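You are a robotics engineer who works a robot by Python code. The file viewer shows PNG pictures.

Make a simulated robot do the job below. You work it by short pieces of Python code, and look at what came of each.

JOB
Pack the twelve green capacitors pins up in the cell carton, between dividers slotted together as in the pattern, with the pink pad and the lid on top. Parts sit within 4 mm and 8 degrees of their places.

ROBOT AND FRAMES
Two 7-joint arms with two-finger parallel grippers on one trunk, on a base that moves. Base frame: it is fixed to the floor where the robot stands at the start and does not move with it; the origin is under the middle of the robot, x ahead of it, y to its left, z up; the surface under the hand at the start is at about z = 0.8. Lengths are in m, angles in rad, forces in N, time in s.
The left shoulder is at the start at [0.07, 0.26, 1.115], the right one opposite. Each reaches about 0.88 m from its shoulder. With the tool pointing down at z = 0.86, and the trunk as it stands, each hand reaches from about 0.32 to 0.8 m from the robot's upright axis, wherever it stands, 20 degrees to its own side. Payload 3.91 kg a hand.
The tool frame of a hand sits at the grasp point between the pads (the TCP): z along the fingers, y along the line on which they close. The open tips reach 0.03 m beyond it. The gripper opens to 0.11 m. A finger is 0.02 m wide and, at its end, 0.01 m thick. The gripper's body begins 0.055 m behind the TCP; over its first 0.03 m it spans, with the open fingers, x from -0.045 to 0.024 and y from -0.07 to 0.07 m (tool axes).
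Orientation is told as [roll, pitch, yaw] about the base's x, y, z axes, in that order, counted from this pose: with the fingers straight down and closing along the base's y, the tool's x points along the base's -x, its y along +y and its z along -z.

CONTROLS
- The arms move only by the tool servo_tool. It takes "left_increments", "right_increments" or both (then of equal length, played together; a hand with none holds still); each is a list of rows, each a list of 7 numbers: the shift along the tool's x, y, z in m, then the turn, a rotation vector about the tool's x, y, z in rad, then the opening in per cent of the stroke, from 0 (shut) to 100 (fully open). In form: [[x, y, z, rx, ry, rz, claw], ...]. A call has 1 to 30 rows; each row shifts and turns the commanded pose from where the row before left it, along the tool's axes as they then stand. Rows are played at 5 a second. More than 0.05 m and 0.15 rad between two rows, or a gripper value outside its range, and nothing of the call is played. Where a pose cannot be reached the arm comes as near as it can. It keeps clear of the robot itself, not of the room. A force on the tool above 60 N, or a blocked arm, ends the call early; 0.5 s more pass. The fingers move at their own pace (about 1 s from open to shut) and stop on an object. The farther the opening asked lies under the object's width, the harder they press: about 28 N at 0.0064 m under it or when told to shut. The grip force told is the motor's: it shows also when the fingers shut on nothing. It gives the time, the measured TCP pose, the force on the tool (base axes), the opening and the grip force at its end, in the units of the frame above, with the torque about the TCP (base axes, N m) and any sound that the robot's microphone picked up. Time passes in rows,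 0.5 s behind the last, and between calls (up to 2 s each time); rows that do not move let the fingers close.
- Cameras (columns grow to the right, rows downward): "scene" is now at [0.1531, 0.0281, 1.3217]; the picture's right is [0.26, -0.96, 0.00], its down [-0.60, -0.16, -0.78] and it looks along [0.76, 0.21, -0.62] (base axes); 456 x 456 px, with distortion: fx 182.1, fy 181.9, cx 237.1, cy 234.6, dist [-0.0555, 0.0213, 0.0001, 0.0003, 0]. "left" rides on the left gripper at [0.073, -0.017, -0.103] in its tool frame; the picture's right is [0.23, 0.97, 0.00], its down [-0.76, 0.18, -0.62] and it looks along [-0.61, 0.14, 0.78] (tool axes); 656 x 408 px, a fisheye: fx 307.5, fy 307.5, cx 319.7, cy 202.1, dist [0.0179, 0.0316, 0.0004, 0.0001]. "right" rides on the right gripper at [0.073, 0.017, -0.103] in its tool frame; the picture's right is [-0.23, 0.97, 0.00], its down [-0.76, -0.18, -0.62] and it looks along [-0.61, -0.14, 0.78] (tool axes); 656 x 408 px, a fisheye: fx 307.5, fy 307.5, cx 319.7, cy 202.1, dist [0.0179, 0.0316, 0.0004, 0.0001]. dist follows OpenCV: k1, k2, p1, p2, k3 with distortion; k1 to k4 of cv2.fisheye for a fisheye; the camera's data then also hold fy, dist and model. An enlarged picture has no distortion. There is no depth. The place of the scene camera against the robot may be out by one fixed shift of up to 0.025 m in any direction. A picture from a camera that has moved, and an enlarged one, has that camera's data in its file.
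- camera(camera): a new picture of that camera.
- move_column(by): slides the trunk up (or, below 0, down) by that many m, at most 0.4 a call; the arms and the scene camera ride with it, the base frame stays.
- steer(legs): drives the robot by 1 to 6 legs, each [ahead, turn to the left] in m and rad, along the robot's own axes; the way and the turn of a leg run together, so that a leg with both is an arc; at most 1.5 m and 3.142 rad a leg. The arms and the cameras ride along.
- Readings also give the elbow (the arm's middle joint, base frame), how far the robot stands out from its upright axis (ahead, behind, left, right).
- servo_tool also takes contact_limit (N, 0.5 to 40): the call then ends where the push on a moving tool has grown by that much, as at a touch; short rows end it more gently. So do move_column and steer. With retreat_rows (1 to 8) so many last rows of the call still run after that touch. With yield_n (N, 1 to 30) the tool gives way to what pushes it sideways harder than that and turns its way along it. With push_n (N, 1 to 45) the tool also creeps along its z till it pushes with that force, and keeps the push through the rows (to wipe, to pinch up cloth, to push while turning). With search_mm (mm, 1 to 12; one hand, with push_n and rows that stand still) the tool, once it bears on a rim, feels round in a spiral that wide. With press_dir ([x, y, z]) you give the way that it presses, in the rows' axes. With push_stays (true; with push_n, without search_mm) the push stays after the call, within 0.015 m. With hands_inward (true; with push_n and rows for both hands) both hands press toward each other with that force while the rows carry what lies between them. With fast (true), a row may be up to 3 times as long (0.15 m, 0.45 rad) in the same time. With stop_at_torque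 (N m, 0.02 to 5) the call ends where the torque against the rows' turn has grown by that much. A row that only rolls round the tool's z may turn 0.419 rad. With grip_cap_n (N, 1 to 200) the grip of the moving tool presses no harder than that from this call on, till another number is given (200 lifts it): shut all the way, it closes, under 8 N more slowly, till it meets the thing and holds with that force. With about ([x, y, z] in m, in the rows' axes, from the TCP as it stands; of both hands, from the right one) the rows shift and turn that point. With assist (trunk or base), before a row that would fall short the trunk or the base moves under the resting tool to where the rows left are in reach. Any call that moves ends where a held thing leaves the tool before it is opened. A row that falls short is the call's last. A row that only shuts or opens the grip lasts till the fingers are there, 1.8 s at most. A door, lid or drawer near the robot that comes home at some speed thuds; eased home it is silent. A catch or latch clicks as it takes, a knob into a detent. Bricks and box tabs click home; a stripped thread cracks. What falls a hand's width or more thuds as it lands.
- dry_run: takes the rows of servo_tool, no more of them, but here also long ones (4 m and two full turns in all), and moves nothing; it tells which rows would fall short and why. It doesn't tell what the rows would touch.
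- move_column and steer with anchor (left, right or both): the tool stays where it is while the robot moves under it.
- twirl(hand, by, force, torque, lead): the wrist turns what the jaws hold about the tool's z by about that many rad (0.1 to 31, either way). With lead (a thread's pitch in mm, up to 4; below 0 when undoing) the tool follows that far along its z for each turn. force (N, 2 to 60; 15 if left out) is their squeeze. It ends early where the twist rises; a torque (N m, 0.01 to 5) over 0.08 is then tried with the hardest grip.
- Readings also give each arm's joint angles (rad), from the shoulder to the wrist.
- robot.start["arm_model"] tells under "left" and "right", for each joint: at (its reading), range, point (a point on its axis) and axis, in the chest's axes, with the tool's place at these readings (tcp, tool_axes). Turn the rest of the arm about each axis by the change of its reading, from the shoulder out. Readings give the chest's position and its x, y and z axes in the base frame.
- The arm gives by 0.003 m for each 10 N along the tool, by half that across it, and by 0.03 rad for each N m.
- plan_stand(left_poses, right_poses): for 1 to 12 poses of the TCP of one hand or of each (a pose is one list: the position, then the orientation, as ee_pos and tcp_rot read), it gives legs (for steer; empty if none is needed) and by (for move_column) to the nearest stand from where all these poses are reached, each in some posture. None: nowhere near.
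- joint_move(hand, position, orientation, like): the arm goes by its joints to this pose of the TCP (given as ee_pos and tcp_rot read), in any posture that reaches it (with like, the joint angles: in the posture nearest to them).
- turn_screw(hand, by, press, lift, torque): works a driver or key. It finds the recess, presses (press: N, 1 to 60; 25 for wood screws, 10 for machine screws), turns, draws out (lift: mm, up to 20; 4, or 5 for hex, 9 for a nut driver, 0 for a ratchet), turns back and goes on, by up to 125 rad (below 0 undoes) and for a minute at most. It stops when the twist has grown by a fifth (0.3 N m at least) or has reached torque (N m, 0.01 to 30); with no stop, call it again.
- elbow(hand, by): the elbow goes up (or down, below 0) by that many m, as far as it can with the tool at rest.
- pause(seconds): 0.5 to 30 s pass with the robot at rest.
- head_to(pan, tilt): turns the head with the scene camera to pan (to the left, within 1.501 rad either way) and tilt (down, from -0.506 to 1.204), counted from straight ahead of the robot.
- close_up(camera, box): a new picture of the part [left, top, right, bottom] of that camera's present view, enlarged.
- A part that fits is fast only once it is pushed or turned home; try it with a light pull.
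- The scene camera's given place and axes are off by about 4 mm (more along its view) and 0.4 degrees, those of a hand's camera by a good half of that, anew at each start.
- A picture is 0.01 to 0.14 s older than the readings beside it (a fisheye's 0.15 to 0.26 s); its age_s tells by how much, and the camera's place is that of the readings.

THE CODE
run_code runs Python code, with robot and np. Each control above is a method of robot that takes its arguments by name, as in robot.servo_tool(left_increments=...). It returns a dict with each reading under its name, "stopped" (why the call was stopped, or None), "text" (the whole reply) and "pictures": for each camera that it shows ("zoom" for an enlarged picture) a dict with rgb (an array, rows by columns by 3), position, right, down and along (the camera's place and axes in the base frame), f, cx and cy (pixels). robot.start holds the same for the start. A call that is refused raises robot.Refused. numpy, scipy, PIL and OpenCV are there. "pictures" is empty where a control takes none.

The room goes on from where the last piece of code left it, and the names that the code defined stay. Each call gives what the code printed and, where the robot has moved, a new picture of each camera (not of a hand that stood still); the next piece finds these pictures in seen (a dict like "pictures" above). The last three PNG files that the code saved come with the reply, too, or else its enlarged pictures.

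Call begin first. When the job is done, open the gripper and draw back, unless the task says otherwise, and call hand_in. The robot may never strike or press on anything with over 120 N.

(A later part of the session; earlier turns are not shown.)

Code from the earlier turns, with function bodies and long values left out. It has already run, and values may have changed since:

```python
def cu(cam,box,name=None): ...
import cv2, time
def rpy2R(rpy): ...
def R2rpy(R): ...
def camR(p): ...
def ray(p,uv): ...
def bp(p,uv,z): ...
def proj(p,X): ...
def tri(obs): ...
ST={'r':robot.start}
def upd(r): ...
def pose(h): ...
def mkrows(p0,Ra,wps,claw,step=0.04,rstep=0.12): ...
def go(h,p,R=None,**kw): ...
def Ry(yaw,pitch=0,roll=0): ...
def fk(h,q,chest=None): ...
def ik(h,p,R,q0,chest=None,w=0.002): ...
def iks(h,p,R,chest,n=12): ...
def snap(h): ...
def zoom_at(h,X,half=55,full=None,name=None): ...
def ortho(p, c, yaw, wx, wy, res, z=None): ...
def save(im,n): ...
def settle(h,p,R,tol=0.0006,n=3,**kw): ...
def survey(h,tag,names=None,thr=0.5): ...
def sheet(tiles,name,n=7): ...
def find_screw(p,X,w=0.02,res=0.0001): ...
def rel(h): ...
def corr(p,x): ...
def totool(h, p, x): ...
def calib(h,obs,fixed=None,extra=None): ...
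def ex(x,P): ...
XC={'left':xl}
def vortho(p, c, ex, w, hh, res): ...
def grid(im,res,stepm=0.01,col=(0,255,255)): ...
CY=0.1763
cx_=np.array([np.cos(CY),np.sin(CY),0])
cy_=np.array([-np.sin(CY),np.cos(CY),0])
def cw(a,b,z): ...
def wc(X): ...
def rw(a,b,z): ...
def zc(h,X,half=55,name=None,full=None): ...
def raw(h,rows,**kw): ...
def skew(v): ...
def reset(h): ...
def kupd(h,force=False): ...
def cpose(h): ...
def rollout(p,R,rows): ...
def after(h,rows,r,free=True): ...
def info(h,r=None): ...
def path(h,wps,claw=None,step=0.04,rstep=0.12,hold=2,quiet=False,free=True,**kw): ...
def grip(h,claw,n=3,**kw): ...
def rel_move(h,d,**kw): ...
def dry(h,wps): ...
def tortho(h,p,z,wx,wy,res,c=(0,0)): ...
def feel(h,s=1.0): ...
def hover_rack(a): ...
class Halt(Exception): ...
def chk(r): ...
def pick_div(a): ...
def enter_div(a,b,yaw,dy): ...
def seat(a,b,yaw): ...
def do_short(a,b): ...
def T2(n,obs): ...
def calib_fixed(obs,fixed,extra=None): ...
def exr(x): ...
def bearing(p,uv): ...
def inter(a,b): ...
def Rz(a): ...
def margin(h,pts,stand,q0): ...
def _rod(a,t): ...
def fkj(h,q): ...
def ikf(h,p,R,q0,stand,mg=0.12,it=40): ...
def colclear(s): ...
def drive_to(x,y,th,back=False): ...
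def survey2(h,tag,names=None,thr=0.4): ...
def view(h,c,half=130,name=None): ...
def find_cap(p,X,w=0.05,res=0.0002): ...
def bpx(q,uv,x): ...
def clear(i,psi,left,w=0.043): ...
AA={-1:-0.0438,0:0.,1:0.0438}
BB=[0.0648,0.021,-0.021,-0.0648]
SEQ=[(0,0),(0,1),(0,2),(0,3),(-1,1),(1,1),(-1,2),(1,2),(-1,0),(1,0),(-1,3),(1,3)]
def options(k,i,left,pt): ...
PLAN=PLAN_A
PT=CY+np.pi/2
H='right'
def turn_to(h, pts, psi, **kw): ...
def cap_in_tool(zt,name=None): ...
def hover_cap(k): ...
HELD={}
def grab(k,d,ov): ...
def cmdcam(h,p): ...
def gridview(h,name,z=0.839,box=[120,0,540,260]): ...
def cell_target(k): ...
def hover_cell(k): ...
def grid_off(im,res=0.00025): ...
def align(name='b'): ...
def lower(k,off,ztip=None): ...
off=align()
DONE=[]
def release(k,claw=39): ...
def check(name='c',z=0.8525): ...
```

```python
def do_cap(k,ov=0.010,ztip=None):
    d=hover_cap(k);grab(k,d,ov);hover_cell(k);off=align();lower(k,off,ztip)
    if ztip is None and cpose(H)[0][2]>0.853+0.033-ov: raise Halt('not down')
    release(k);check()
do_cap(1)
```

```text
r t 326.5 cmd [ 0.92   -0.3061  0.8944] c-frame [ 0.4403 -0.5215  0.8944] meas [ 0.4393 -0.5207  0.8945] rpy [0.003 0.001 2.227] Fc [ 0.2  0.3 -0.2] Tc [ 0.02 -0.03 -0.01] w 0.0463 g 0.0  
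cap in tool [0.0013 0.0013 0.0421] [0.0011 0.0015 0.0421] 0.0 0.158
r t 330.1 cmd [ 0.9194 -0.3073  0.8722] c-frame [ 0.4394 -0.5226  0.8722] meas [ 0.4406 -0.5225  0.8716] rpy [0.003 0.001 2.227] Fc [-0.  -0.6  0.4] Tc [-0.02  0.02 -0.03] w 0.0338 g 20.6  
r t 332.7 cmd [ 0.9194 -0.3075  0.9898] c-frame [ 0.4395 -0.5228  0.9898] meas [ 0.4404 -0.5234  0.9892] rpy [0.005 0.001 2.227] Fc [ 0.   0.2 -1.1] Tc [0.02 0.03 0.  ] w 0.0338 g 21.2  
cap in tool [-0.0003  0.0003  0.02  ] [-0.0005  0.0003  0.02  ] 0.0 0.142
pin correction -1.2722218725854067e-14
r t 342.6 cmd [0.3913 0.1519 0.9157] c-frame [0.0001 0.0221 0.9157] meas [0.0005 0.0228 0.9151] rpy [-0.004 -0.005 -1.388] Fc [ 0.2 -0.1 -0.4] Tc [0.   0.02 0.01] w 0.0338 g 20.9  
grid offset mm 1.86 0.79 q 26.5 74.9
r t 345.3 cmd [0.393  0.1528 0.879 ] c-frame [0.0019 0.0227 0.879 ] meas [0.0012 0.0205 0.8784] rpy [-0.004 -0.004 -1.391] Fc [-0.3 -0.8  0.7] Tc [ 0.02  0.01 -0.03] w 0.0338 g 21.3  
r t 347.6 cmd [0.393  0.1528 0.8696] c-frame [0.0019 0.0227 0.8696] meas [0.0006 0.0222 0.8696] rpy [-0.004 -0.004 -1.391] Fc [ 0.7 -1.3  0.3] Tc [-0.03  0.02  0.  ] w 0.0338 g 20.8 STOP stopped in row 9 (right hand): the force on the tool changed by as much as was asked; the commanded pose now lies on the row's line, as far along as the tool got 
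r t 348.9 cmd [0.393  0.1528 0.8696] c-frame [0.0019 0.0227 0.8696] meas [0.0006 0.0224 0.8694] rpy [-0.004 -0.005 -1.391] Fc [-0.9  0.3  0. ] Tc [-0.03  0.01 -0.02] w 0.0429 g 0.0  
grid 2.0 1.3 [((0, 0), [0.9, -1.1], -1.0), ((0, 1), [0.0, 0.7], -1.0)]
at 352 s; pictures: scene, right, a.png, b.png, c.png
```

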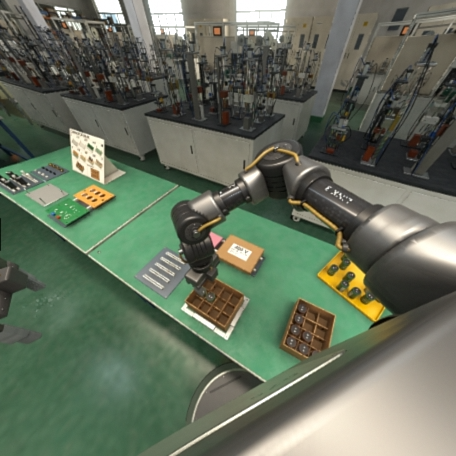

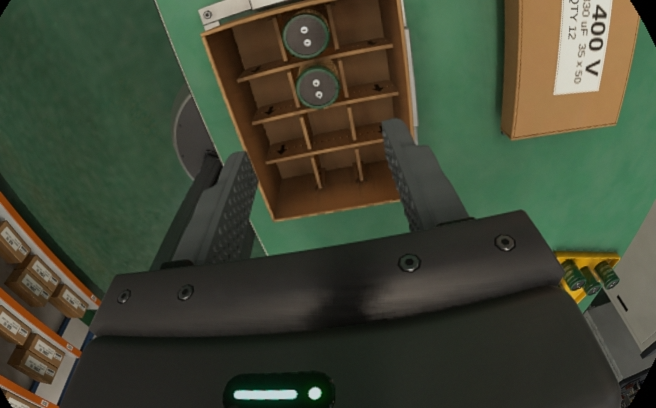

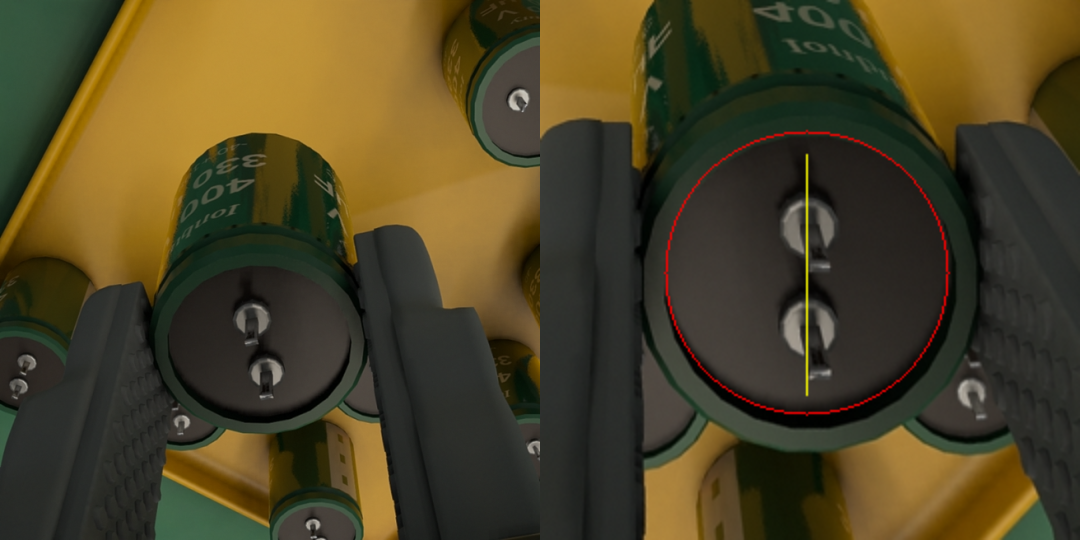

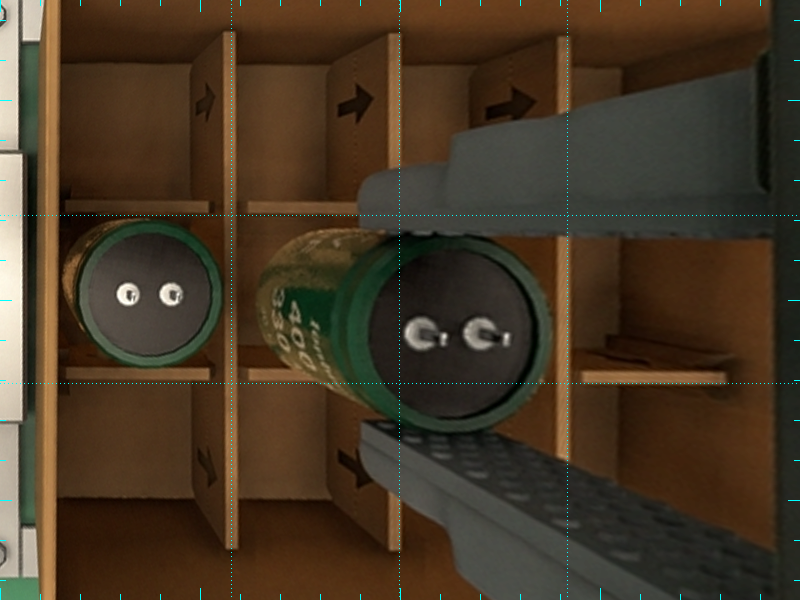

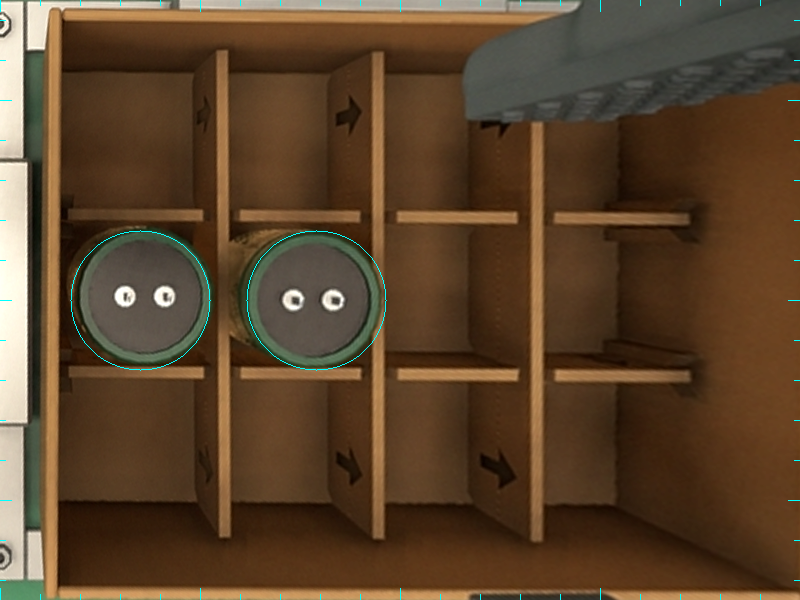

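```python
do_cap(2);do_cap(3)
```

```text
r t 359.1 cmd [ 0.8505 -0.2446  0.8944] c-frame [ 0.3826 -0.4488  0.8944] meas [ 0.3828 -0.4484  0.8946] rpy [-0.001  0.005  2.275] Fc [ 0.2  0.1 -0.5] Tc [ 0.02  0.01 -0.01] w 0.0459 g 0.2  
cap in tool [0.0005 0.0015 0.0421] [0.0003 0.0015 0.0421] 0.0 0.15
r t 362.7 cmd [ 0.8494 -0.2454  0.8723] c-frame [ 0.3814 -0.4493  0.8723] meas [ 0.3818 -0.4494  0.8723] rpy [0.001 0.    2.279] Fc [ 0.3 -0.6  0.6] Tc [0.   0.   0.01] w 0.0336 g 21.6  
r t 365.2 cmd [ 0.8495 -0.2452  0.9899] c-frame [ 0.3816 -0.4492  0.9899] meas [ 0.3826 -0.4488  0.9896] rpy [0.003 0.    2.279] Fc [-0.4 -0.5 -1.6] Tc [ 0.01  0.04 -0.01] w 0.0336 g 21.2  
cap in tool [0.0005 0.0005 0.02  ] [0.0001 0.0003 0.02  ] 0.0 0.129
pin correction -1.2722218725854067e-14
r t 374.9 cmd [0.3989 0.11   0.9158] c-frame [ 0.0002 -0.0205  0.9158] meas [ 0.0006 -0.0199  0.9154] rpy [ 0.    -0.003 -1.395] Fc [-0.6  0.1 -0.4] Tc [ 0.03 -0.01  0.01] w 0.0336 g 21.7  
grid offset mm 1.39 -0.34 q 31.5 95.2
r t 377.5 cmd [0.4002 0.1096 0.879 ] c-frame [ 0.0014 -0.021   0.879 ] meas [ 0.0006 -0.0199  0.8806] rpy [ 0.001 -0.003 -1.395] Fc [-0.   0.3 -0.7] Tc [-0.02 -0.02  0.  ] w 0.0336 g 20.9  
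r t 379.7 cmd [0.4002 0.1096 0.8725] c-frame [ 0.0014 -0.021   0.8725] meas [ 0.0017 -0.0197  0.8725] rpy [ 0.    -0.003 -1.395] Fc [ 0.3 -0.4  1. ] Tc [0.02 0.04 0.  ] w 0.0336 g 21.8 STOP stopped in row 8 (right hand): the force on the tool changed by as much as was asked; the commanded pose now lies on the row's line, as far along as the tool got 
r t 380.8 cmd [0.4002 0.1096 0.8725] c-frame [ 0.0014 -0.021   0.8725] meas [ 0.0016 -0.0196  0.8723] rpy [ 0.    -0.003 -1.395] Fc [ 0.1  0.5 -0.7] Tc [-0.04 -0.01 -0.01] w 0.0426 g 0.2  
grid 1.4 -0.7 [((0, 1), [-0.1, 0.9], 0.0), ((0, 2), [0.5, 1.0], -1.0)]
r t 389.3 cmd [ 0.7911 -0.238   0.8947] c-frame [ 0.3253 -0.4318  0.8947] meas [ 0.325  -0.4318  0.8955] rpy [ 0.003  0.003 -1.932] Fc [-0.8  0.   0.2] Tc [-0.02  0.02 -0.01] w 0.0467 g 0.2  
cap in tool [-0.0005 -0.0003  0.0424] [-0.0001 -0.0007  0.0424] 177.0 0.193
r t 392.9 cmd [ 0.7902 -0.2383  0.8719] c-frame [ 0.3244 -0.432   0.8719] meas [ 0.3248 -0.4319  0.8707] rpy [ 0.001  0.003 -1.932] Fc [-0.4  0.1  0.4] Tc [ 0.   -0.04  0.03] w 0.034 g 20.8  
r t 395.3 cmd [ 0.7902 -0.2388  0.99  ] c-frame [ 0.3243 -0.4324  0.99  ] meas [ 0.3243 -0.4337  0.9901] rpy [ 0.001  0.002 -1.932] Fc [ 0.  -0.4 -0.8] Tc [0.04 0.   0.03] w 0.034 g 20.6  
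cap in tool [0.0007 0.0001 0.02  ] [ 0.0011 -0.0003  0.02  ] 178.5 0.206
pin correction -1.5000000000000084
r t 404.4 cmd [0.4066 0.0659 0.9157] c-frame [ 0.0001 -0.0652  0.9157] meas [ 0.0003 -0.0644  0.9148] rpy [-0.001  0.004 -1.422] Fc [-0.9 -0.3 -0.5] Tc [ 0.02  0.03 -0.02] w 0.034 g 20.5  
grid offset mm 1.21 -0.78 q 39.9 128.4
r t 407.1 cmd [0.4079 0.0651 0.879 ] c-frame [ 0.0012 -0.0663  0.879 ] meas [ 0.0011 -0.0663  0.8791] rpy [ 0.     0.004 -1.42 ] Fc [ 0.2 -0.2 -1.4] Tc [-0.03 -0.02  0.  ] w 0.034 g 20.7  
r t 409.3 cmd [0.4079 0.0651 0.87  ] c-frame [ 0.0012 -0.0663  0.87  ] meas [ 0.0009 -0.0665  0.87  ] rpy [ 0.     0.004 -1.422] Fc [-0.6  0.2  0.4] Tc [-0.06 -0.06 -0.04] w 0.034 g 20.7 STOP stopped in row 8 (right hand): the force on the tool changed by as much as was asked; the commanded pose now lies on the row's line, as far along as the tool got 
r t 410.4 cmd [0.4079 0.0651 0.87  ] c-frame [ 0.0012 -0.0663  0.87  ] meas [ 0.0008 -0.0663  0.8698] rpy [ 0.     0.004 -1.422] Fc [-0.7 -0.3  0.7] Tc [-0.01  0.    0.03] w 0.0429 g 0.2  
grid -0.0 -0.5 [((0, 2), [0.5, 1.2], -1.0), ((0, 3), [0.4, 0.4], -1.0)]
at 413 s; pictures: scene, right, a.png, b.png, c.png
```

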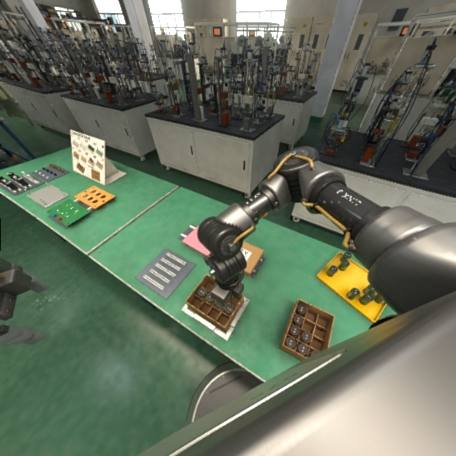

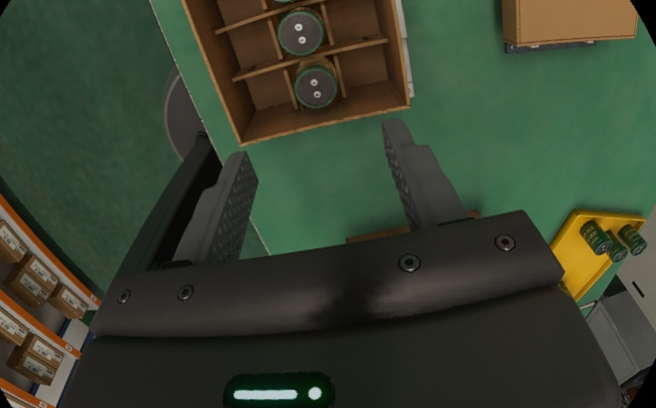

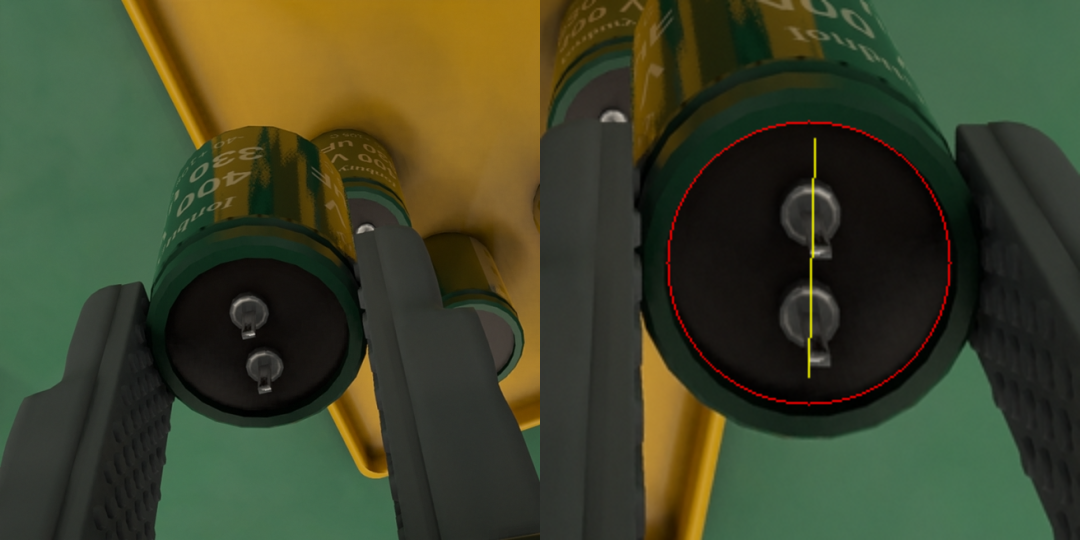

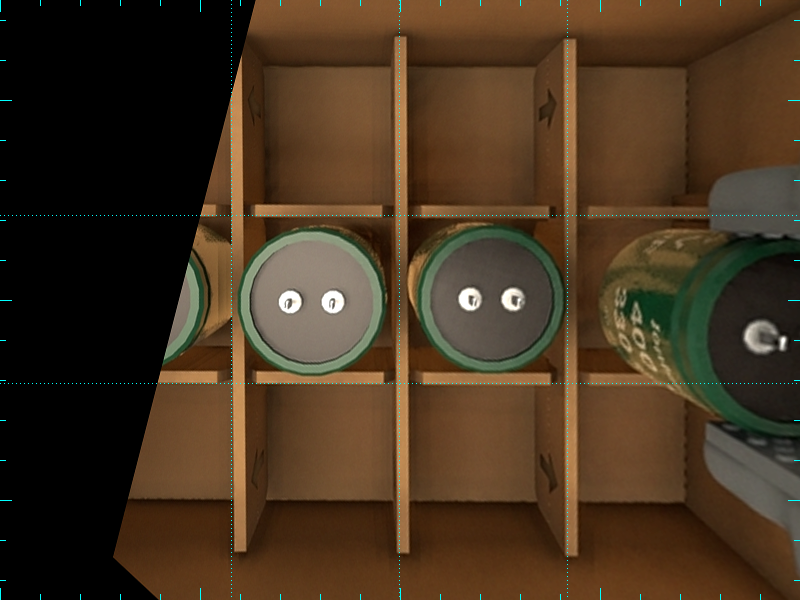

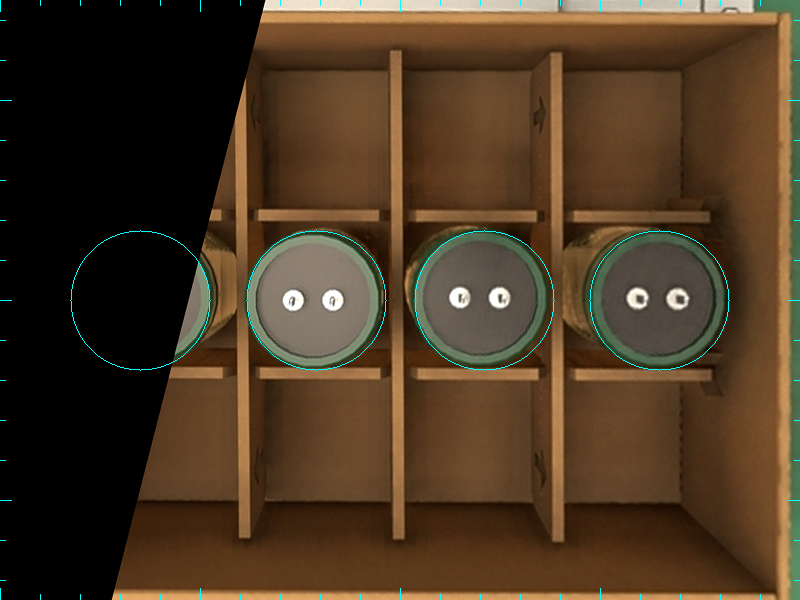

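```python
do_cap(4)
```

```text
r t 419.6 cmd [ 0.9556 -0.1993  0.8944] c-frame [ 0.494  -0.4226  0.8944] meas [ 0.4937 -0.4228  0.8947] rpy [-0.003 -0.001  3.141] Fc [-0.7  0.3  0.6] Tc [ 0.01 -0.01  0.01] w 0.0467 g 0.0  
cap in tool [0.0007 0.0005 0.0421] [0.0005 0.0003 0.0421] 90.0 0.171
r t 423.2 cmd [ 0.9559 -0.1996  0.8723] c-frame [ 0.4943 -0.4229  0.8723] meas [ 0.4957 -0.4234  0.8721] rpy [-0.004  0.    -3.141] Fc [ 0.2  0.3 -0.5] Tc [ 0.02  0.03 -0.01] w 0.0338 g 21.1  
r t 425.8 cmd [ 0.9562 -0.2001  0.9898] c-frame [ 0.4945 -0.4235  0.9898] meas [ 0.4966 -0.4255  0.9892] rpy [-0.004  0.     3.142] Fc [ 0.2  0.3 -0.6] Tc [ 0.02  0.03 -0.02] w 0.0338 g 20.7  
cap in tool [-0.0015  0.0003  0.02  ] [-0.0013 -0.0001  0.02  ] 87.0 0.18
pin correction -3.000000000000017
r t 435.0 cmd [0.3505 0.1444 0.9158] c-frame [-0.0414  0.0219  0.9158] meas [-0.04    0.0241  0.9155] rpy [-0.001  0.    -3.018] Fc [-1.  -0.1  0.1] Tc [0.03 0.01 0.02] w 0.0338 g 20.9  
grid offset mm 1.29 0.04 q 50.1 106.8
r t 437.7 cmd [0.3512 0.1436 0.879 ] c-frame [-0.0408  0.021   0.879 ] meas [-0.0409  0.0217  0.8787] rpy [-0.001  0.    -3.018] Fc [-0.3  0.1 -1.1] Tc [ 0.01 -0.   -0.03] w 0.0338 g 20.6  
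r t 439.7 cmd [0.3512 0.1436 0.8717] c-frame [-0.0408  0.021   0.8717] meas [-0.0404  0.0195  0.8717] rpy [-0.001  0.    -3.018] Fc [-0.8  0.7  0.7] Tc [ 0.03 -0.02  0.02] w 0.0338 g 21.0 STOP stopped in row 7 (right hand): the force on the tool changed by as much as was asked; the commanded pose now lies on the row's line, as far along as the tool got 
r t 440.8 cmd [0.3512 0.1436 0.8717] c-frame [-0.0408  0.021   0.8717] meas [-0.0396  0.0218  0.87  ] rpy [-0.001  0.    -3.018] Fc [0.1 0.8 0.3] Tc [0.01 0.01 0.02] w 0.0424 g 0.1  
grid -0.8 -0.9 [((0, 0), [0.9, -1.1], 0.0), ((0, 1), [-0.0, 0.5], 0.0), ((0, 2), [0.7, 1.0], -1.0), ((0, 3), [0.4, 0.4], -1.0), ((-1, 1), [1.0, -0.5], -3.0)]
at 444 s; pictures: scene, right, a.png, b.png, c.png
```

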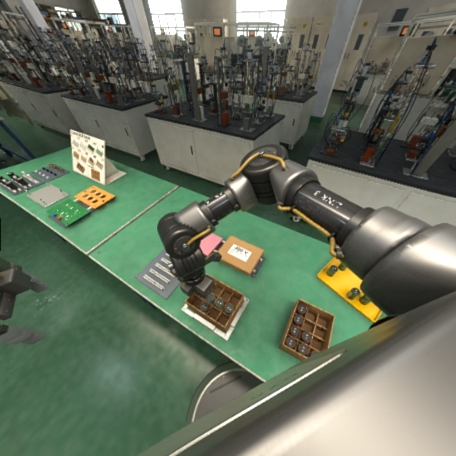

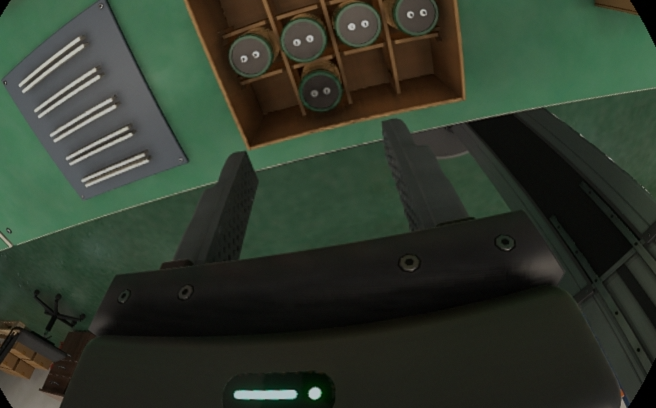

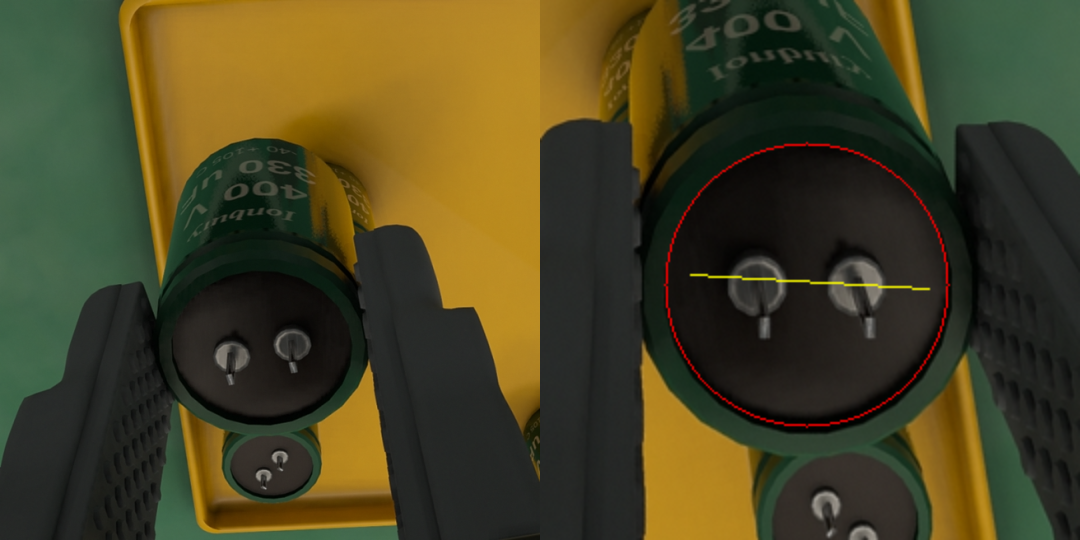

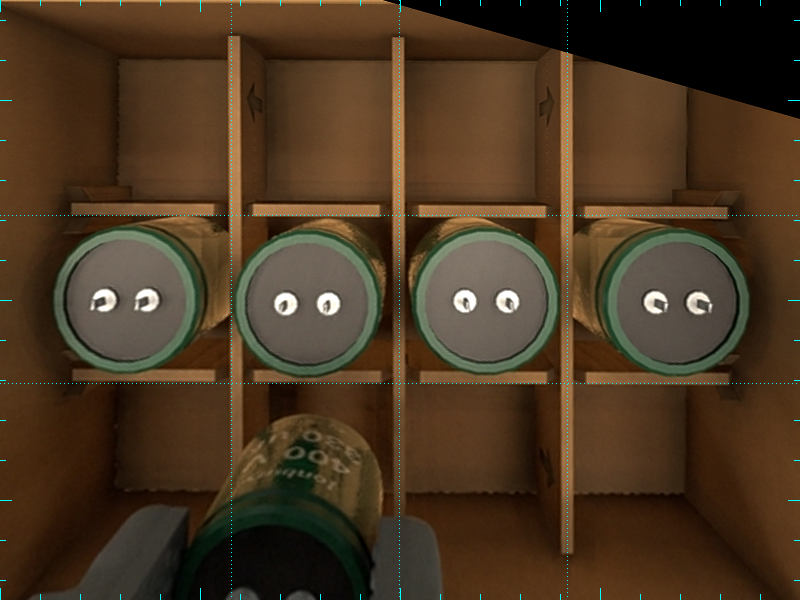

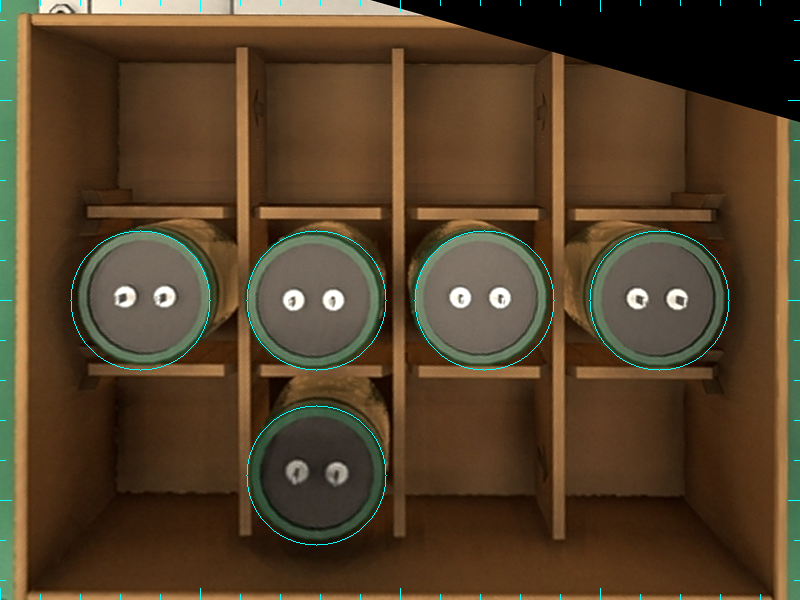

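```python
def cell_target(k):
    i,pk,ps,_=PLAN[k];a,b=AA[SEQ[k][0]],BB[SEQ[k][1]];d=HELD['d']
    R=Ry(ps);pin=R@np.array([np.cos(d['an']),np.sin(d['an']),0]);e=(PT-np.arctan2(pin[1],pin[0])+np.pi/2)%np.pi-np.pi/2
    if abs(e)>np.radians(4): ps=ps+e
    R=Ry(ps)
    return cw(a,b,0)-R@np.array([(d['Xp'][0]+d['X'][0])/2-0.0004,0,0]),ps,e
do_cap(5)
```

```text
r t 451.7 cmd [ 0.9053 -0.2069  0.8939] c-frame [ 0.4432 -0.4212  0.8939] meas [ 0.4429 -0.4213  0.8931] rpy [ 0.001 -0.002  0.558] Fc [-0.   0.3 -0.2] Tc [-0.01 -0.01  0.  ] w 0.0465 g 0.0  
cap in tool [ 0.0007 -0.0001  0.0416] [ 0.0011 -0.0001  0.0416] 90.0 0.216
r t 455.2 cmd [ 0.905  -0.2073  0.872 ] c-frame [ 0.4428 -0.4216  0.872 ] meas [ 0.4427 -0.4226  0.8715] rpy [ 0.001 -0.002  0.558] Fc [ 0.1 -0.2  0.8] Tc [-0.    0.03  0.  ] w 0.0336 g 21.2  
r t 457.7 cmd [ 0.9049 -0.2072  0.99  ] c-frame [ 0.4427 -0.4215  0.99  ] meas [ 0.4426 -0.4216  0.9899] rpy [0.001 0.    0.558] Fc [ 0.7  0.4 -1.2] Tc [-0.01 -0.03 -0.02] w 0.0336 g 20.9  
cap in tool [-0.0009  0.0001  0.02  ] [-0.0003  0.0001  0.02  ] 90.0 0.204
pin correction 0.0
r t 468.2 cmd [0.4355 0.1585 0.9161] c-frame [0.0448 0.0209 0.9161] meas [0.0448 0.0207 0.9163] rpy [-0.001 -0.001 -2.962] Fc [ 0.4 -0.9 -1.1] Tc [-0.01 -0.01  0.  ] w 0.0336 g 21.5  
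grid offset mm 1.53 -0.47 q 26.3 76.6
r t 470.8 cmd [0.4371 0.1584 0.879 ] c-frame [0.0463 0.0205 0.879 ] meas [0.0465 0.0208 0.879 ] rpy [-0.001 -0.001 -2.962] Fc [ 0.2  0.4 -1.1] Tc [ 0.02 -0.01 -0.01] w 0.0336 g 20.7  
r t 472.9 cmd [0.4371 0.1584 0.8717] c-frame [0.0463 0.0205 0.8717] meas [0.046  0.0201 0.8717] rpy [-0.001 -0.001 -2.962] Fc [-0.5 -0.1  1.2] Tc [-0.01 -0.02  0.  ] w 0.0336 g 20.7 STOP stopped in row 8 (right hand): the force on the tool changed by as much as was asked; the commanded pose now lies on the row's line, as far along as the tool got 
r t 474.1 cmd [0.4371 0.1584 0.8717] c-frame [0.0463 0.0205 0.8717] meas [0.046  0.0203 0.8715] rpy [-0.001 -0.001 -2.962] Fc [-0.8 -0.6  0. ] Tc [-0.01 -0.01  0.  ] w 0.0429 g 0.1  
grid 1.9 -0.3 [((0, 0), [1.6, -1.0], -1.0), ((0, 1), [0.4, 0.6], -1.0), ((0, 2), [1.0, 1.4], -1.0), ((0, 3), [0.6, 0.6], -1.0), ((-1, 1), [1.3, -0.3], -3.0), ((1, 1), [1.4, -0.6], -1.0)]
at 477 s; pictures: scene, right, a.png, b.png, c.png
```

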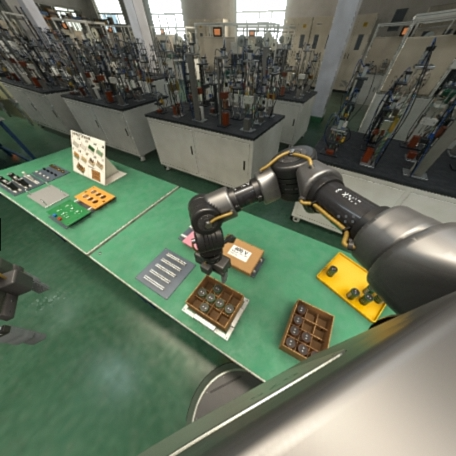

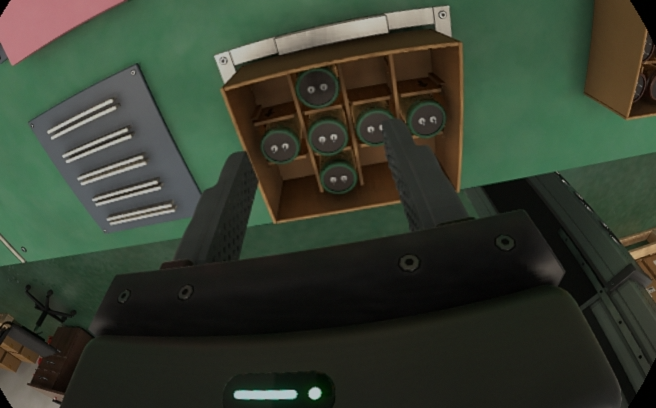

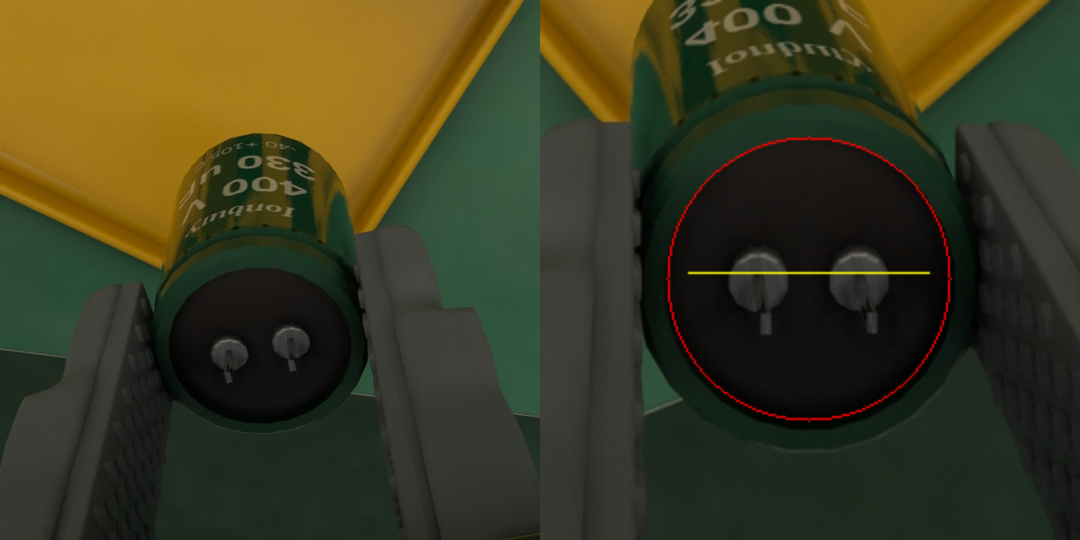

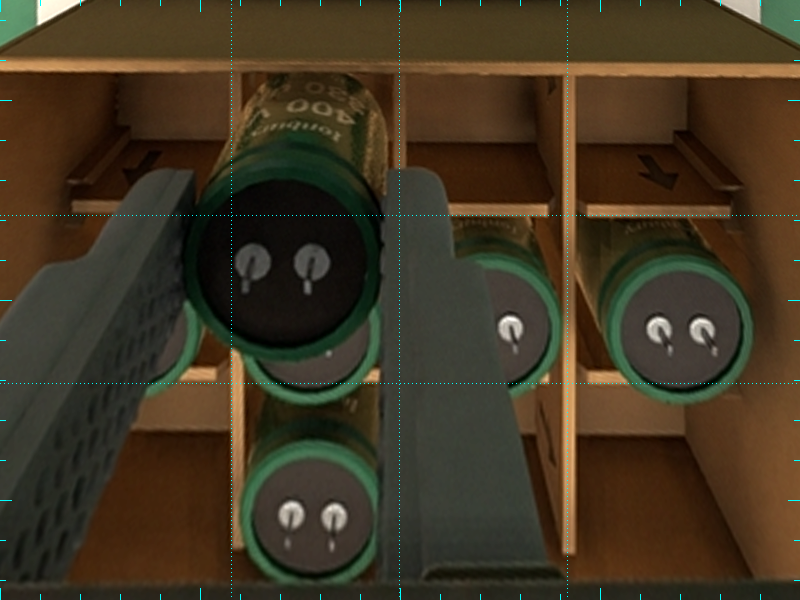

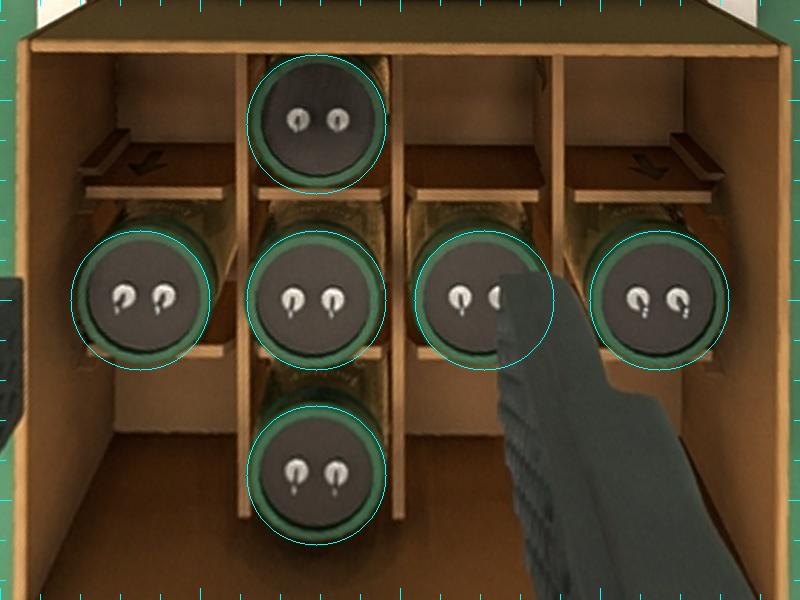

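```python
def release(k,claw=38):
    grip(H,claw,n=4)
    p,R=cpose(H)
    chk(go(H,[p[0],p[1],max(p[2]+0.012,0.905)],R,step=0.008,quiet=True,hold=0,free=False))
    chk(go(H,[p[0],p[1],0.985],R,step=0.03,quiet=True,claw=70,hold=3))
    DONE.append(k)
do_cap(6,ov=0.008,ztip=0.856)
```

```text
r t 483.8 cmd [ 0.8981 -0.3822  0.8945] c-frame [ 0.4054 -0.5926  0.8945] meas [ 0.4051 -0.5913  0.8949] rpy [-0.003 -0.003  3.115] Fc [-0.3  0.1  0.4] Tc [ 0.   -0.03 -0.02] w 0.0466 g 0.1  
cap in tool [0.0007 0.0037 0.0422] [0.0005 0.0035 0.0422] 90.0 0.182
r t 487.2 cmd [ 0.8977 -0.3855  0.8744] c-frame [ 0.4044 -0.5958  0.8744] meas [ 0.404  -0.5949  0.8744] rpy [-0.001 -0.003  3.113] Fc [0.2 0.6 0.5] Tc [ 0.03 -0.01  0.03] w 0.0339 g 21.7  
r t 489.6 cmd [ 0.8976 -0.3855  0.9902] c-frame [ 0.4043 -0.5957  0.9902] meas [ 0.4033 -0.5945  0.9909] rpy [-0.001 -0.005  3.113] Fc [ 0.5  0.8 -0.2] Tc [0.01 0.02 0.  ] w 0.0339 g 21.6  
cap in tool [-0.0009  0.0003  0.022 ] [-0.0007 -0.0001  0.022 ] 90.0 0.197
pin correction 0.0
r t 499.1 cmd [0.3568 0.1025 0.9173] c-frame [-0.0425 -0.0205  0.9173] meas [-0.0425 -0.0194  0.9158] rpy [ 0.003 -0.001 -2.966] Fc [ 0.5  0.1 -1.5] Tc [-0.02 -0.01 -0.02] w 0.0339 g 21.5  
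grid offset mm 0.22 0.34 q 47.8 84.2
r t 501.5 cmd [0.357  0.1023 0.886 ] c-frame [-0.0424 -0.0207  0.886 ] meas [-0.0429 -0.0201  0.8859] rpy [ 0.003 -0.001 -2.966] Fc [ 0.5 -0.4 -0.5] Tc [-0.   -0.02  0.02] w 0.0339 g 21.0  
r t 502.8 cmd [0.357  0.1023 0.886 ] c-frame [-0.0424 -0.0207  0.886 ] meas [-0.0425 -0.0226  0.8868] rpy [ 0.005 -0.001 -2.966] Fc [ 0.6 -0.1 -0.2] Tc [-0.02  0.01  0.03] w 0.0416 g 0.1  
grid -0.2 1.1 [((0, 0), [0.9, -1.3], 0.0), ((0, 1), [-0.0, 0.5], 0.0), ((0, 2), [0.7, 0.8], -1.0), ((0, 3), [0.3, 0.2], -1.0), ((-1, 1), [1.1, -0.3], -3.0), ((1, 1), [1.0, -0.7], -1.0), ((-1, 2), [0.7, -1.2], 0.0)]
at 505 s; pictures: scene, right, a.png, b.png, c.png
```

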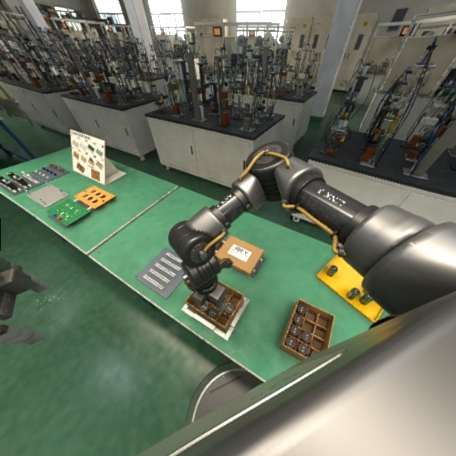

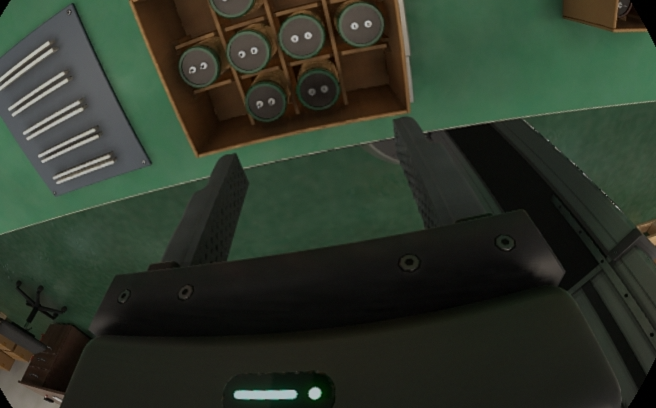

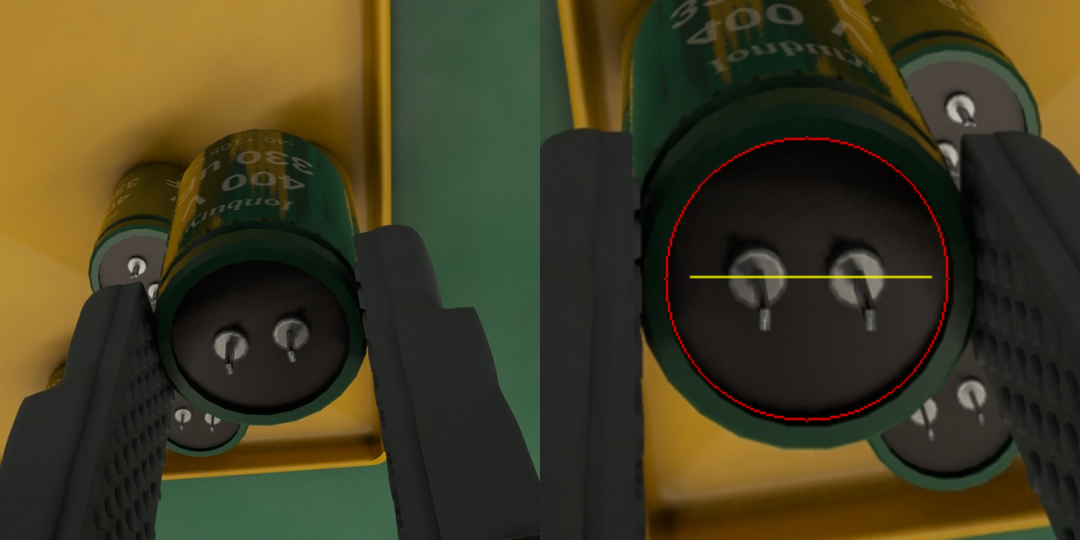

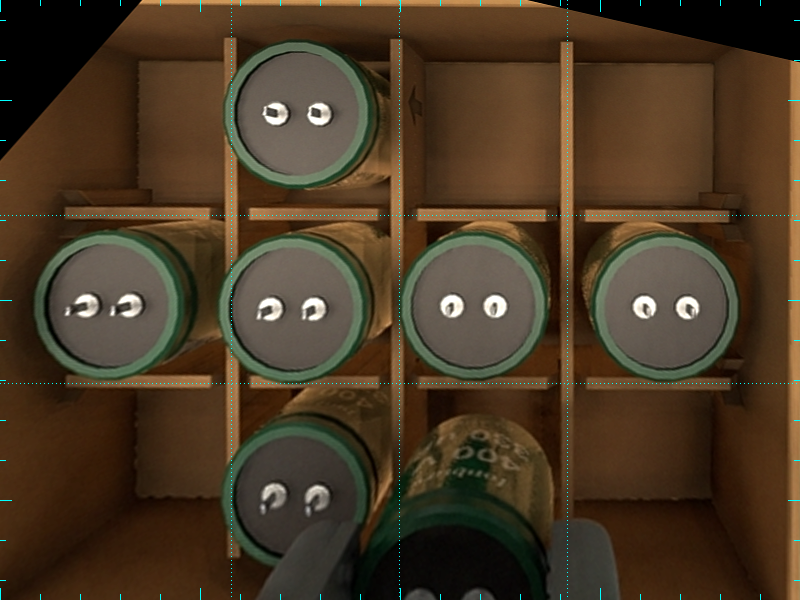

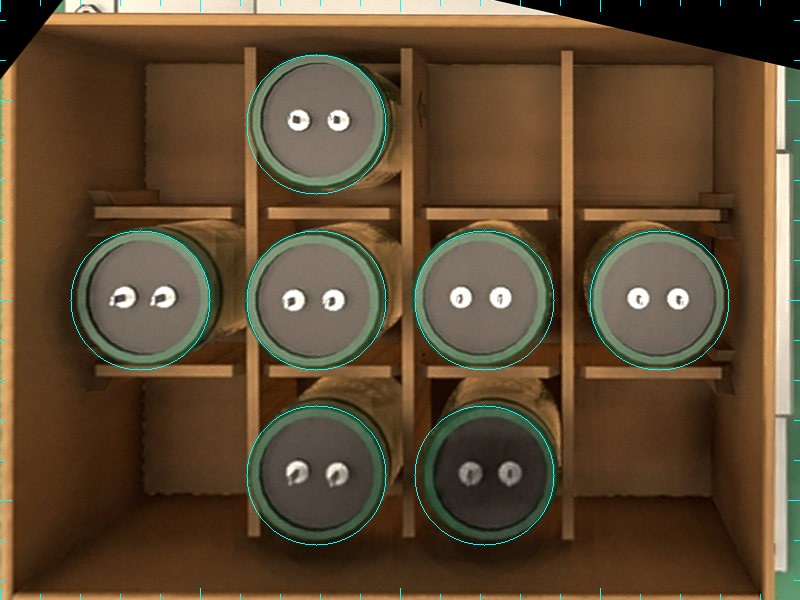

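```python
def cell_target(k):
    i,pk,ps,_=PLAN[k];a,b=AA[SEQ[k][0]],BB[SEQ[k][1]];d=HELD['d']
    R=Ry(ps);pin=R@np.array([np.cos(d['an']),np.sin(d['an']),0]);e=(PT-np.arctan2(pin[1],pin[0])+np.pi/2)%np.pi-np.pi/2
    if abs(e)>np.radians(4): ps=ps+e
    R=Ry(ps)
    return cw(a,b,0)-R@np.array([(d['Xp'][0]+d['X'][0])/2+0.0003,0.0003,0]),ps,e
do_cap(7,ov=0.008,ztip=0.856)
```

```text
r t 511.1 cmd [ 0.8389 -0.1748  0.894 ] c-frame [ 0.3835 -0.378   0.894 ] meas [ 0.3836 -0.3762  0.8932] rpy [-0.004  0.001 -2.377] Fc [ 0.  -0.4 -0.4] Tc [-0.01  0.02  0.02] w 0.046 g 0.1  
cap in tool [-0.0019  0.0007  0.0417] [-0.0021  0.0009  0.0417] 90.0 0.205
r t 514.5 cmd [ 0.8379 -0.1772  0.8743] c-frame [ 0.382  -0.3802  0.8743] meas [ 0.3829 -0.3806  0.874 ] rpy [-0.001  0.002 -2.387] Fc [ 0.8 -0.3 -0.2] Tc [ 0.03 -0.01  0.02] w 0.0335 g 21.1  
r t 517.0 cmd [ 0.8378 -0.1771  0.9897] c-frame [ 0.3819 -0.3801  0.9897] meas [ 0.3827 -0.3796  0.9888] rpy [-0.001  0.    -2.387] Fc [ 0.9 -0.3 -1.7] Tc [-0.01 -0.04  0.  ] w 0.0335 g 21.5  
cap in tool [0.0003 0.0003 0.022 ] [0.0005 0.0009 0.022 ] 90.0 0.193
pin correction 0.0
r t 524.7 cmd [0.4414 0.1176 0.9179] c-frame [ 0.0434 -0.0204  0.9179] meas [ 0.0442 -0.0197  0.9175] rpy [ 0.002  0.002 -2.966] Fc [-0.4  0.1 -1.3] Tc [0.01 0.02 0.  ] w 0.0335 g 21.6  
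grid offset mm 0.93 -1.33 q 22.2 33.7
r t 527.1 cmd [0.4423 0.1161 0.886 ] c-frame [ 0.044 -0.022  0.886] meas [ 0.0428 -0.0208  0.8851] rpy [ 0.002  0.002 -2.966] Fc [-0.  -0.1 -1.1] Tc [-0.    0.04 -0.03] w 0.0335 g 21.2  
r t 528.3 cmd [0.4423 0.1161 0.886 ] c-frame [ 0.044 -0.022  0.886] meas [ 0.0427 -0.0206  0.885 ] rpy [ 0.002  0.002 -2.966] Fc [0.8 0.5 0.4] Tc [-0.02  0.02  0.  ] w 0.042 g 0.0  
grid -0.0 0.2 [((0, 0), [1.9, -1.1], -10.0), ((0, 1), [0.5, 0.8], 0.0), ((0, 2), [1.0, 0.7], -1.0), ((0, 3), [0.9, -0.3], -1.0), ((-1, 1), [0.7, -0.2], -3.0), ((1, 1), [1.9, -0.2], -1.0), ((-1, 2), [0.6, -1.6], 0.0), ((1, 2), [0.9, 1.2], -1.0)]
at 531 s; pictures: scene, right, a.png, b.png, c.png
```

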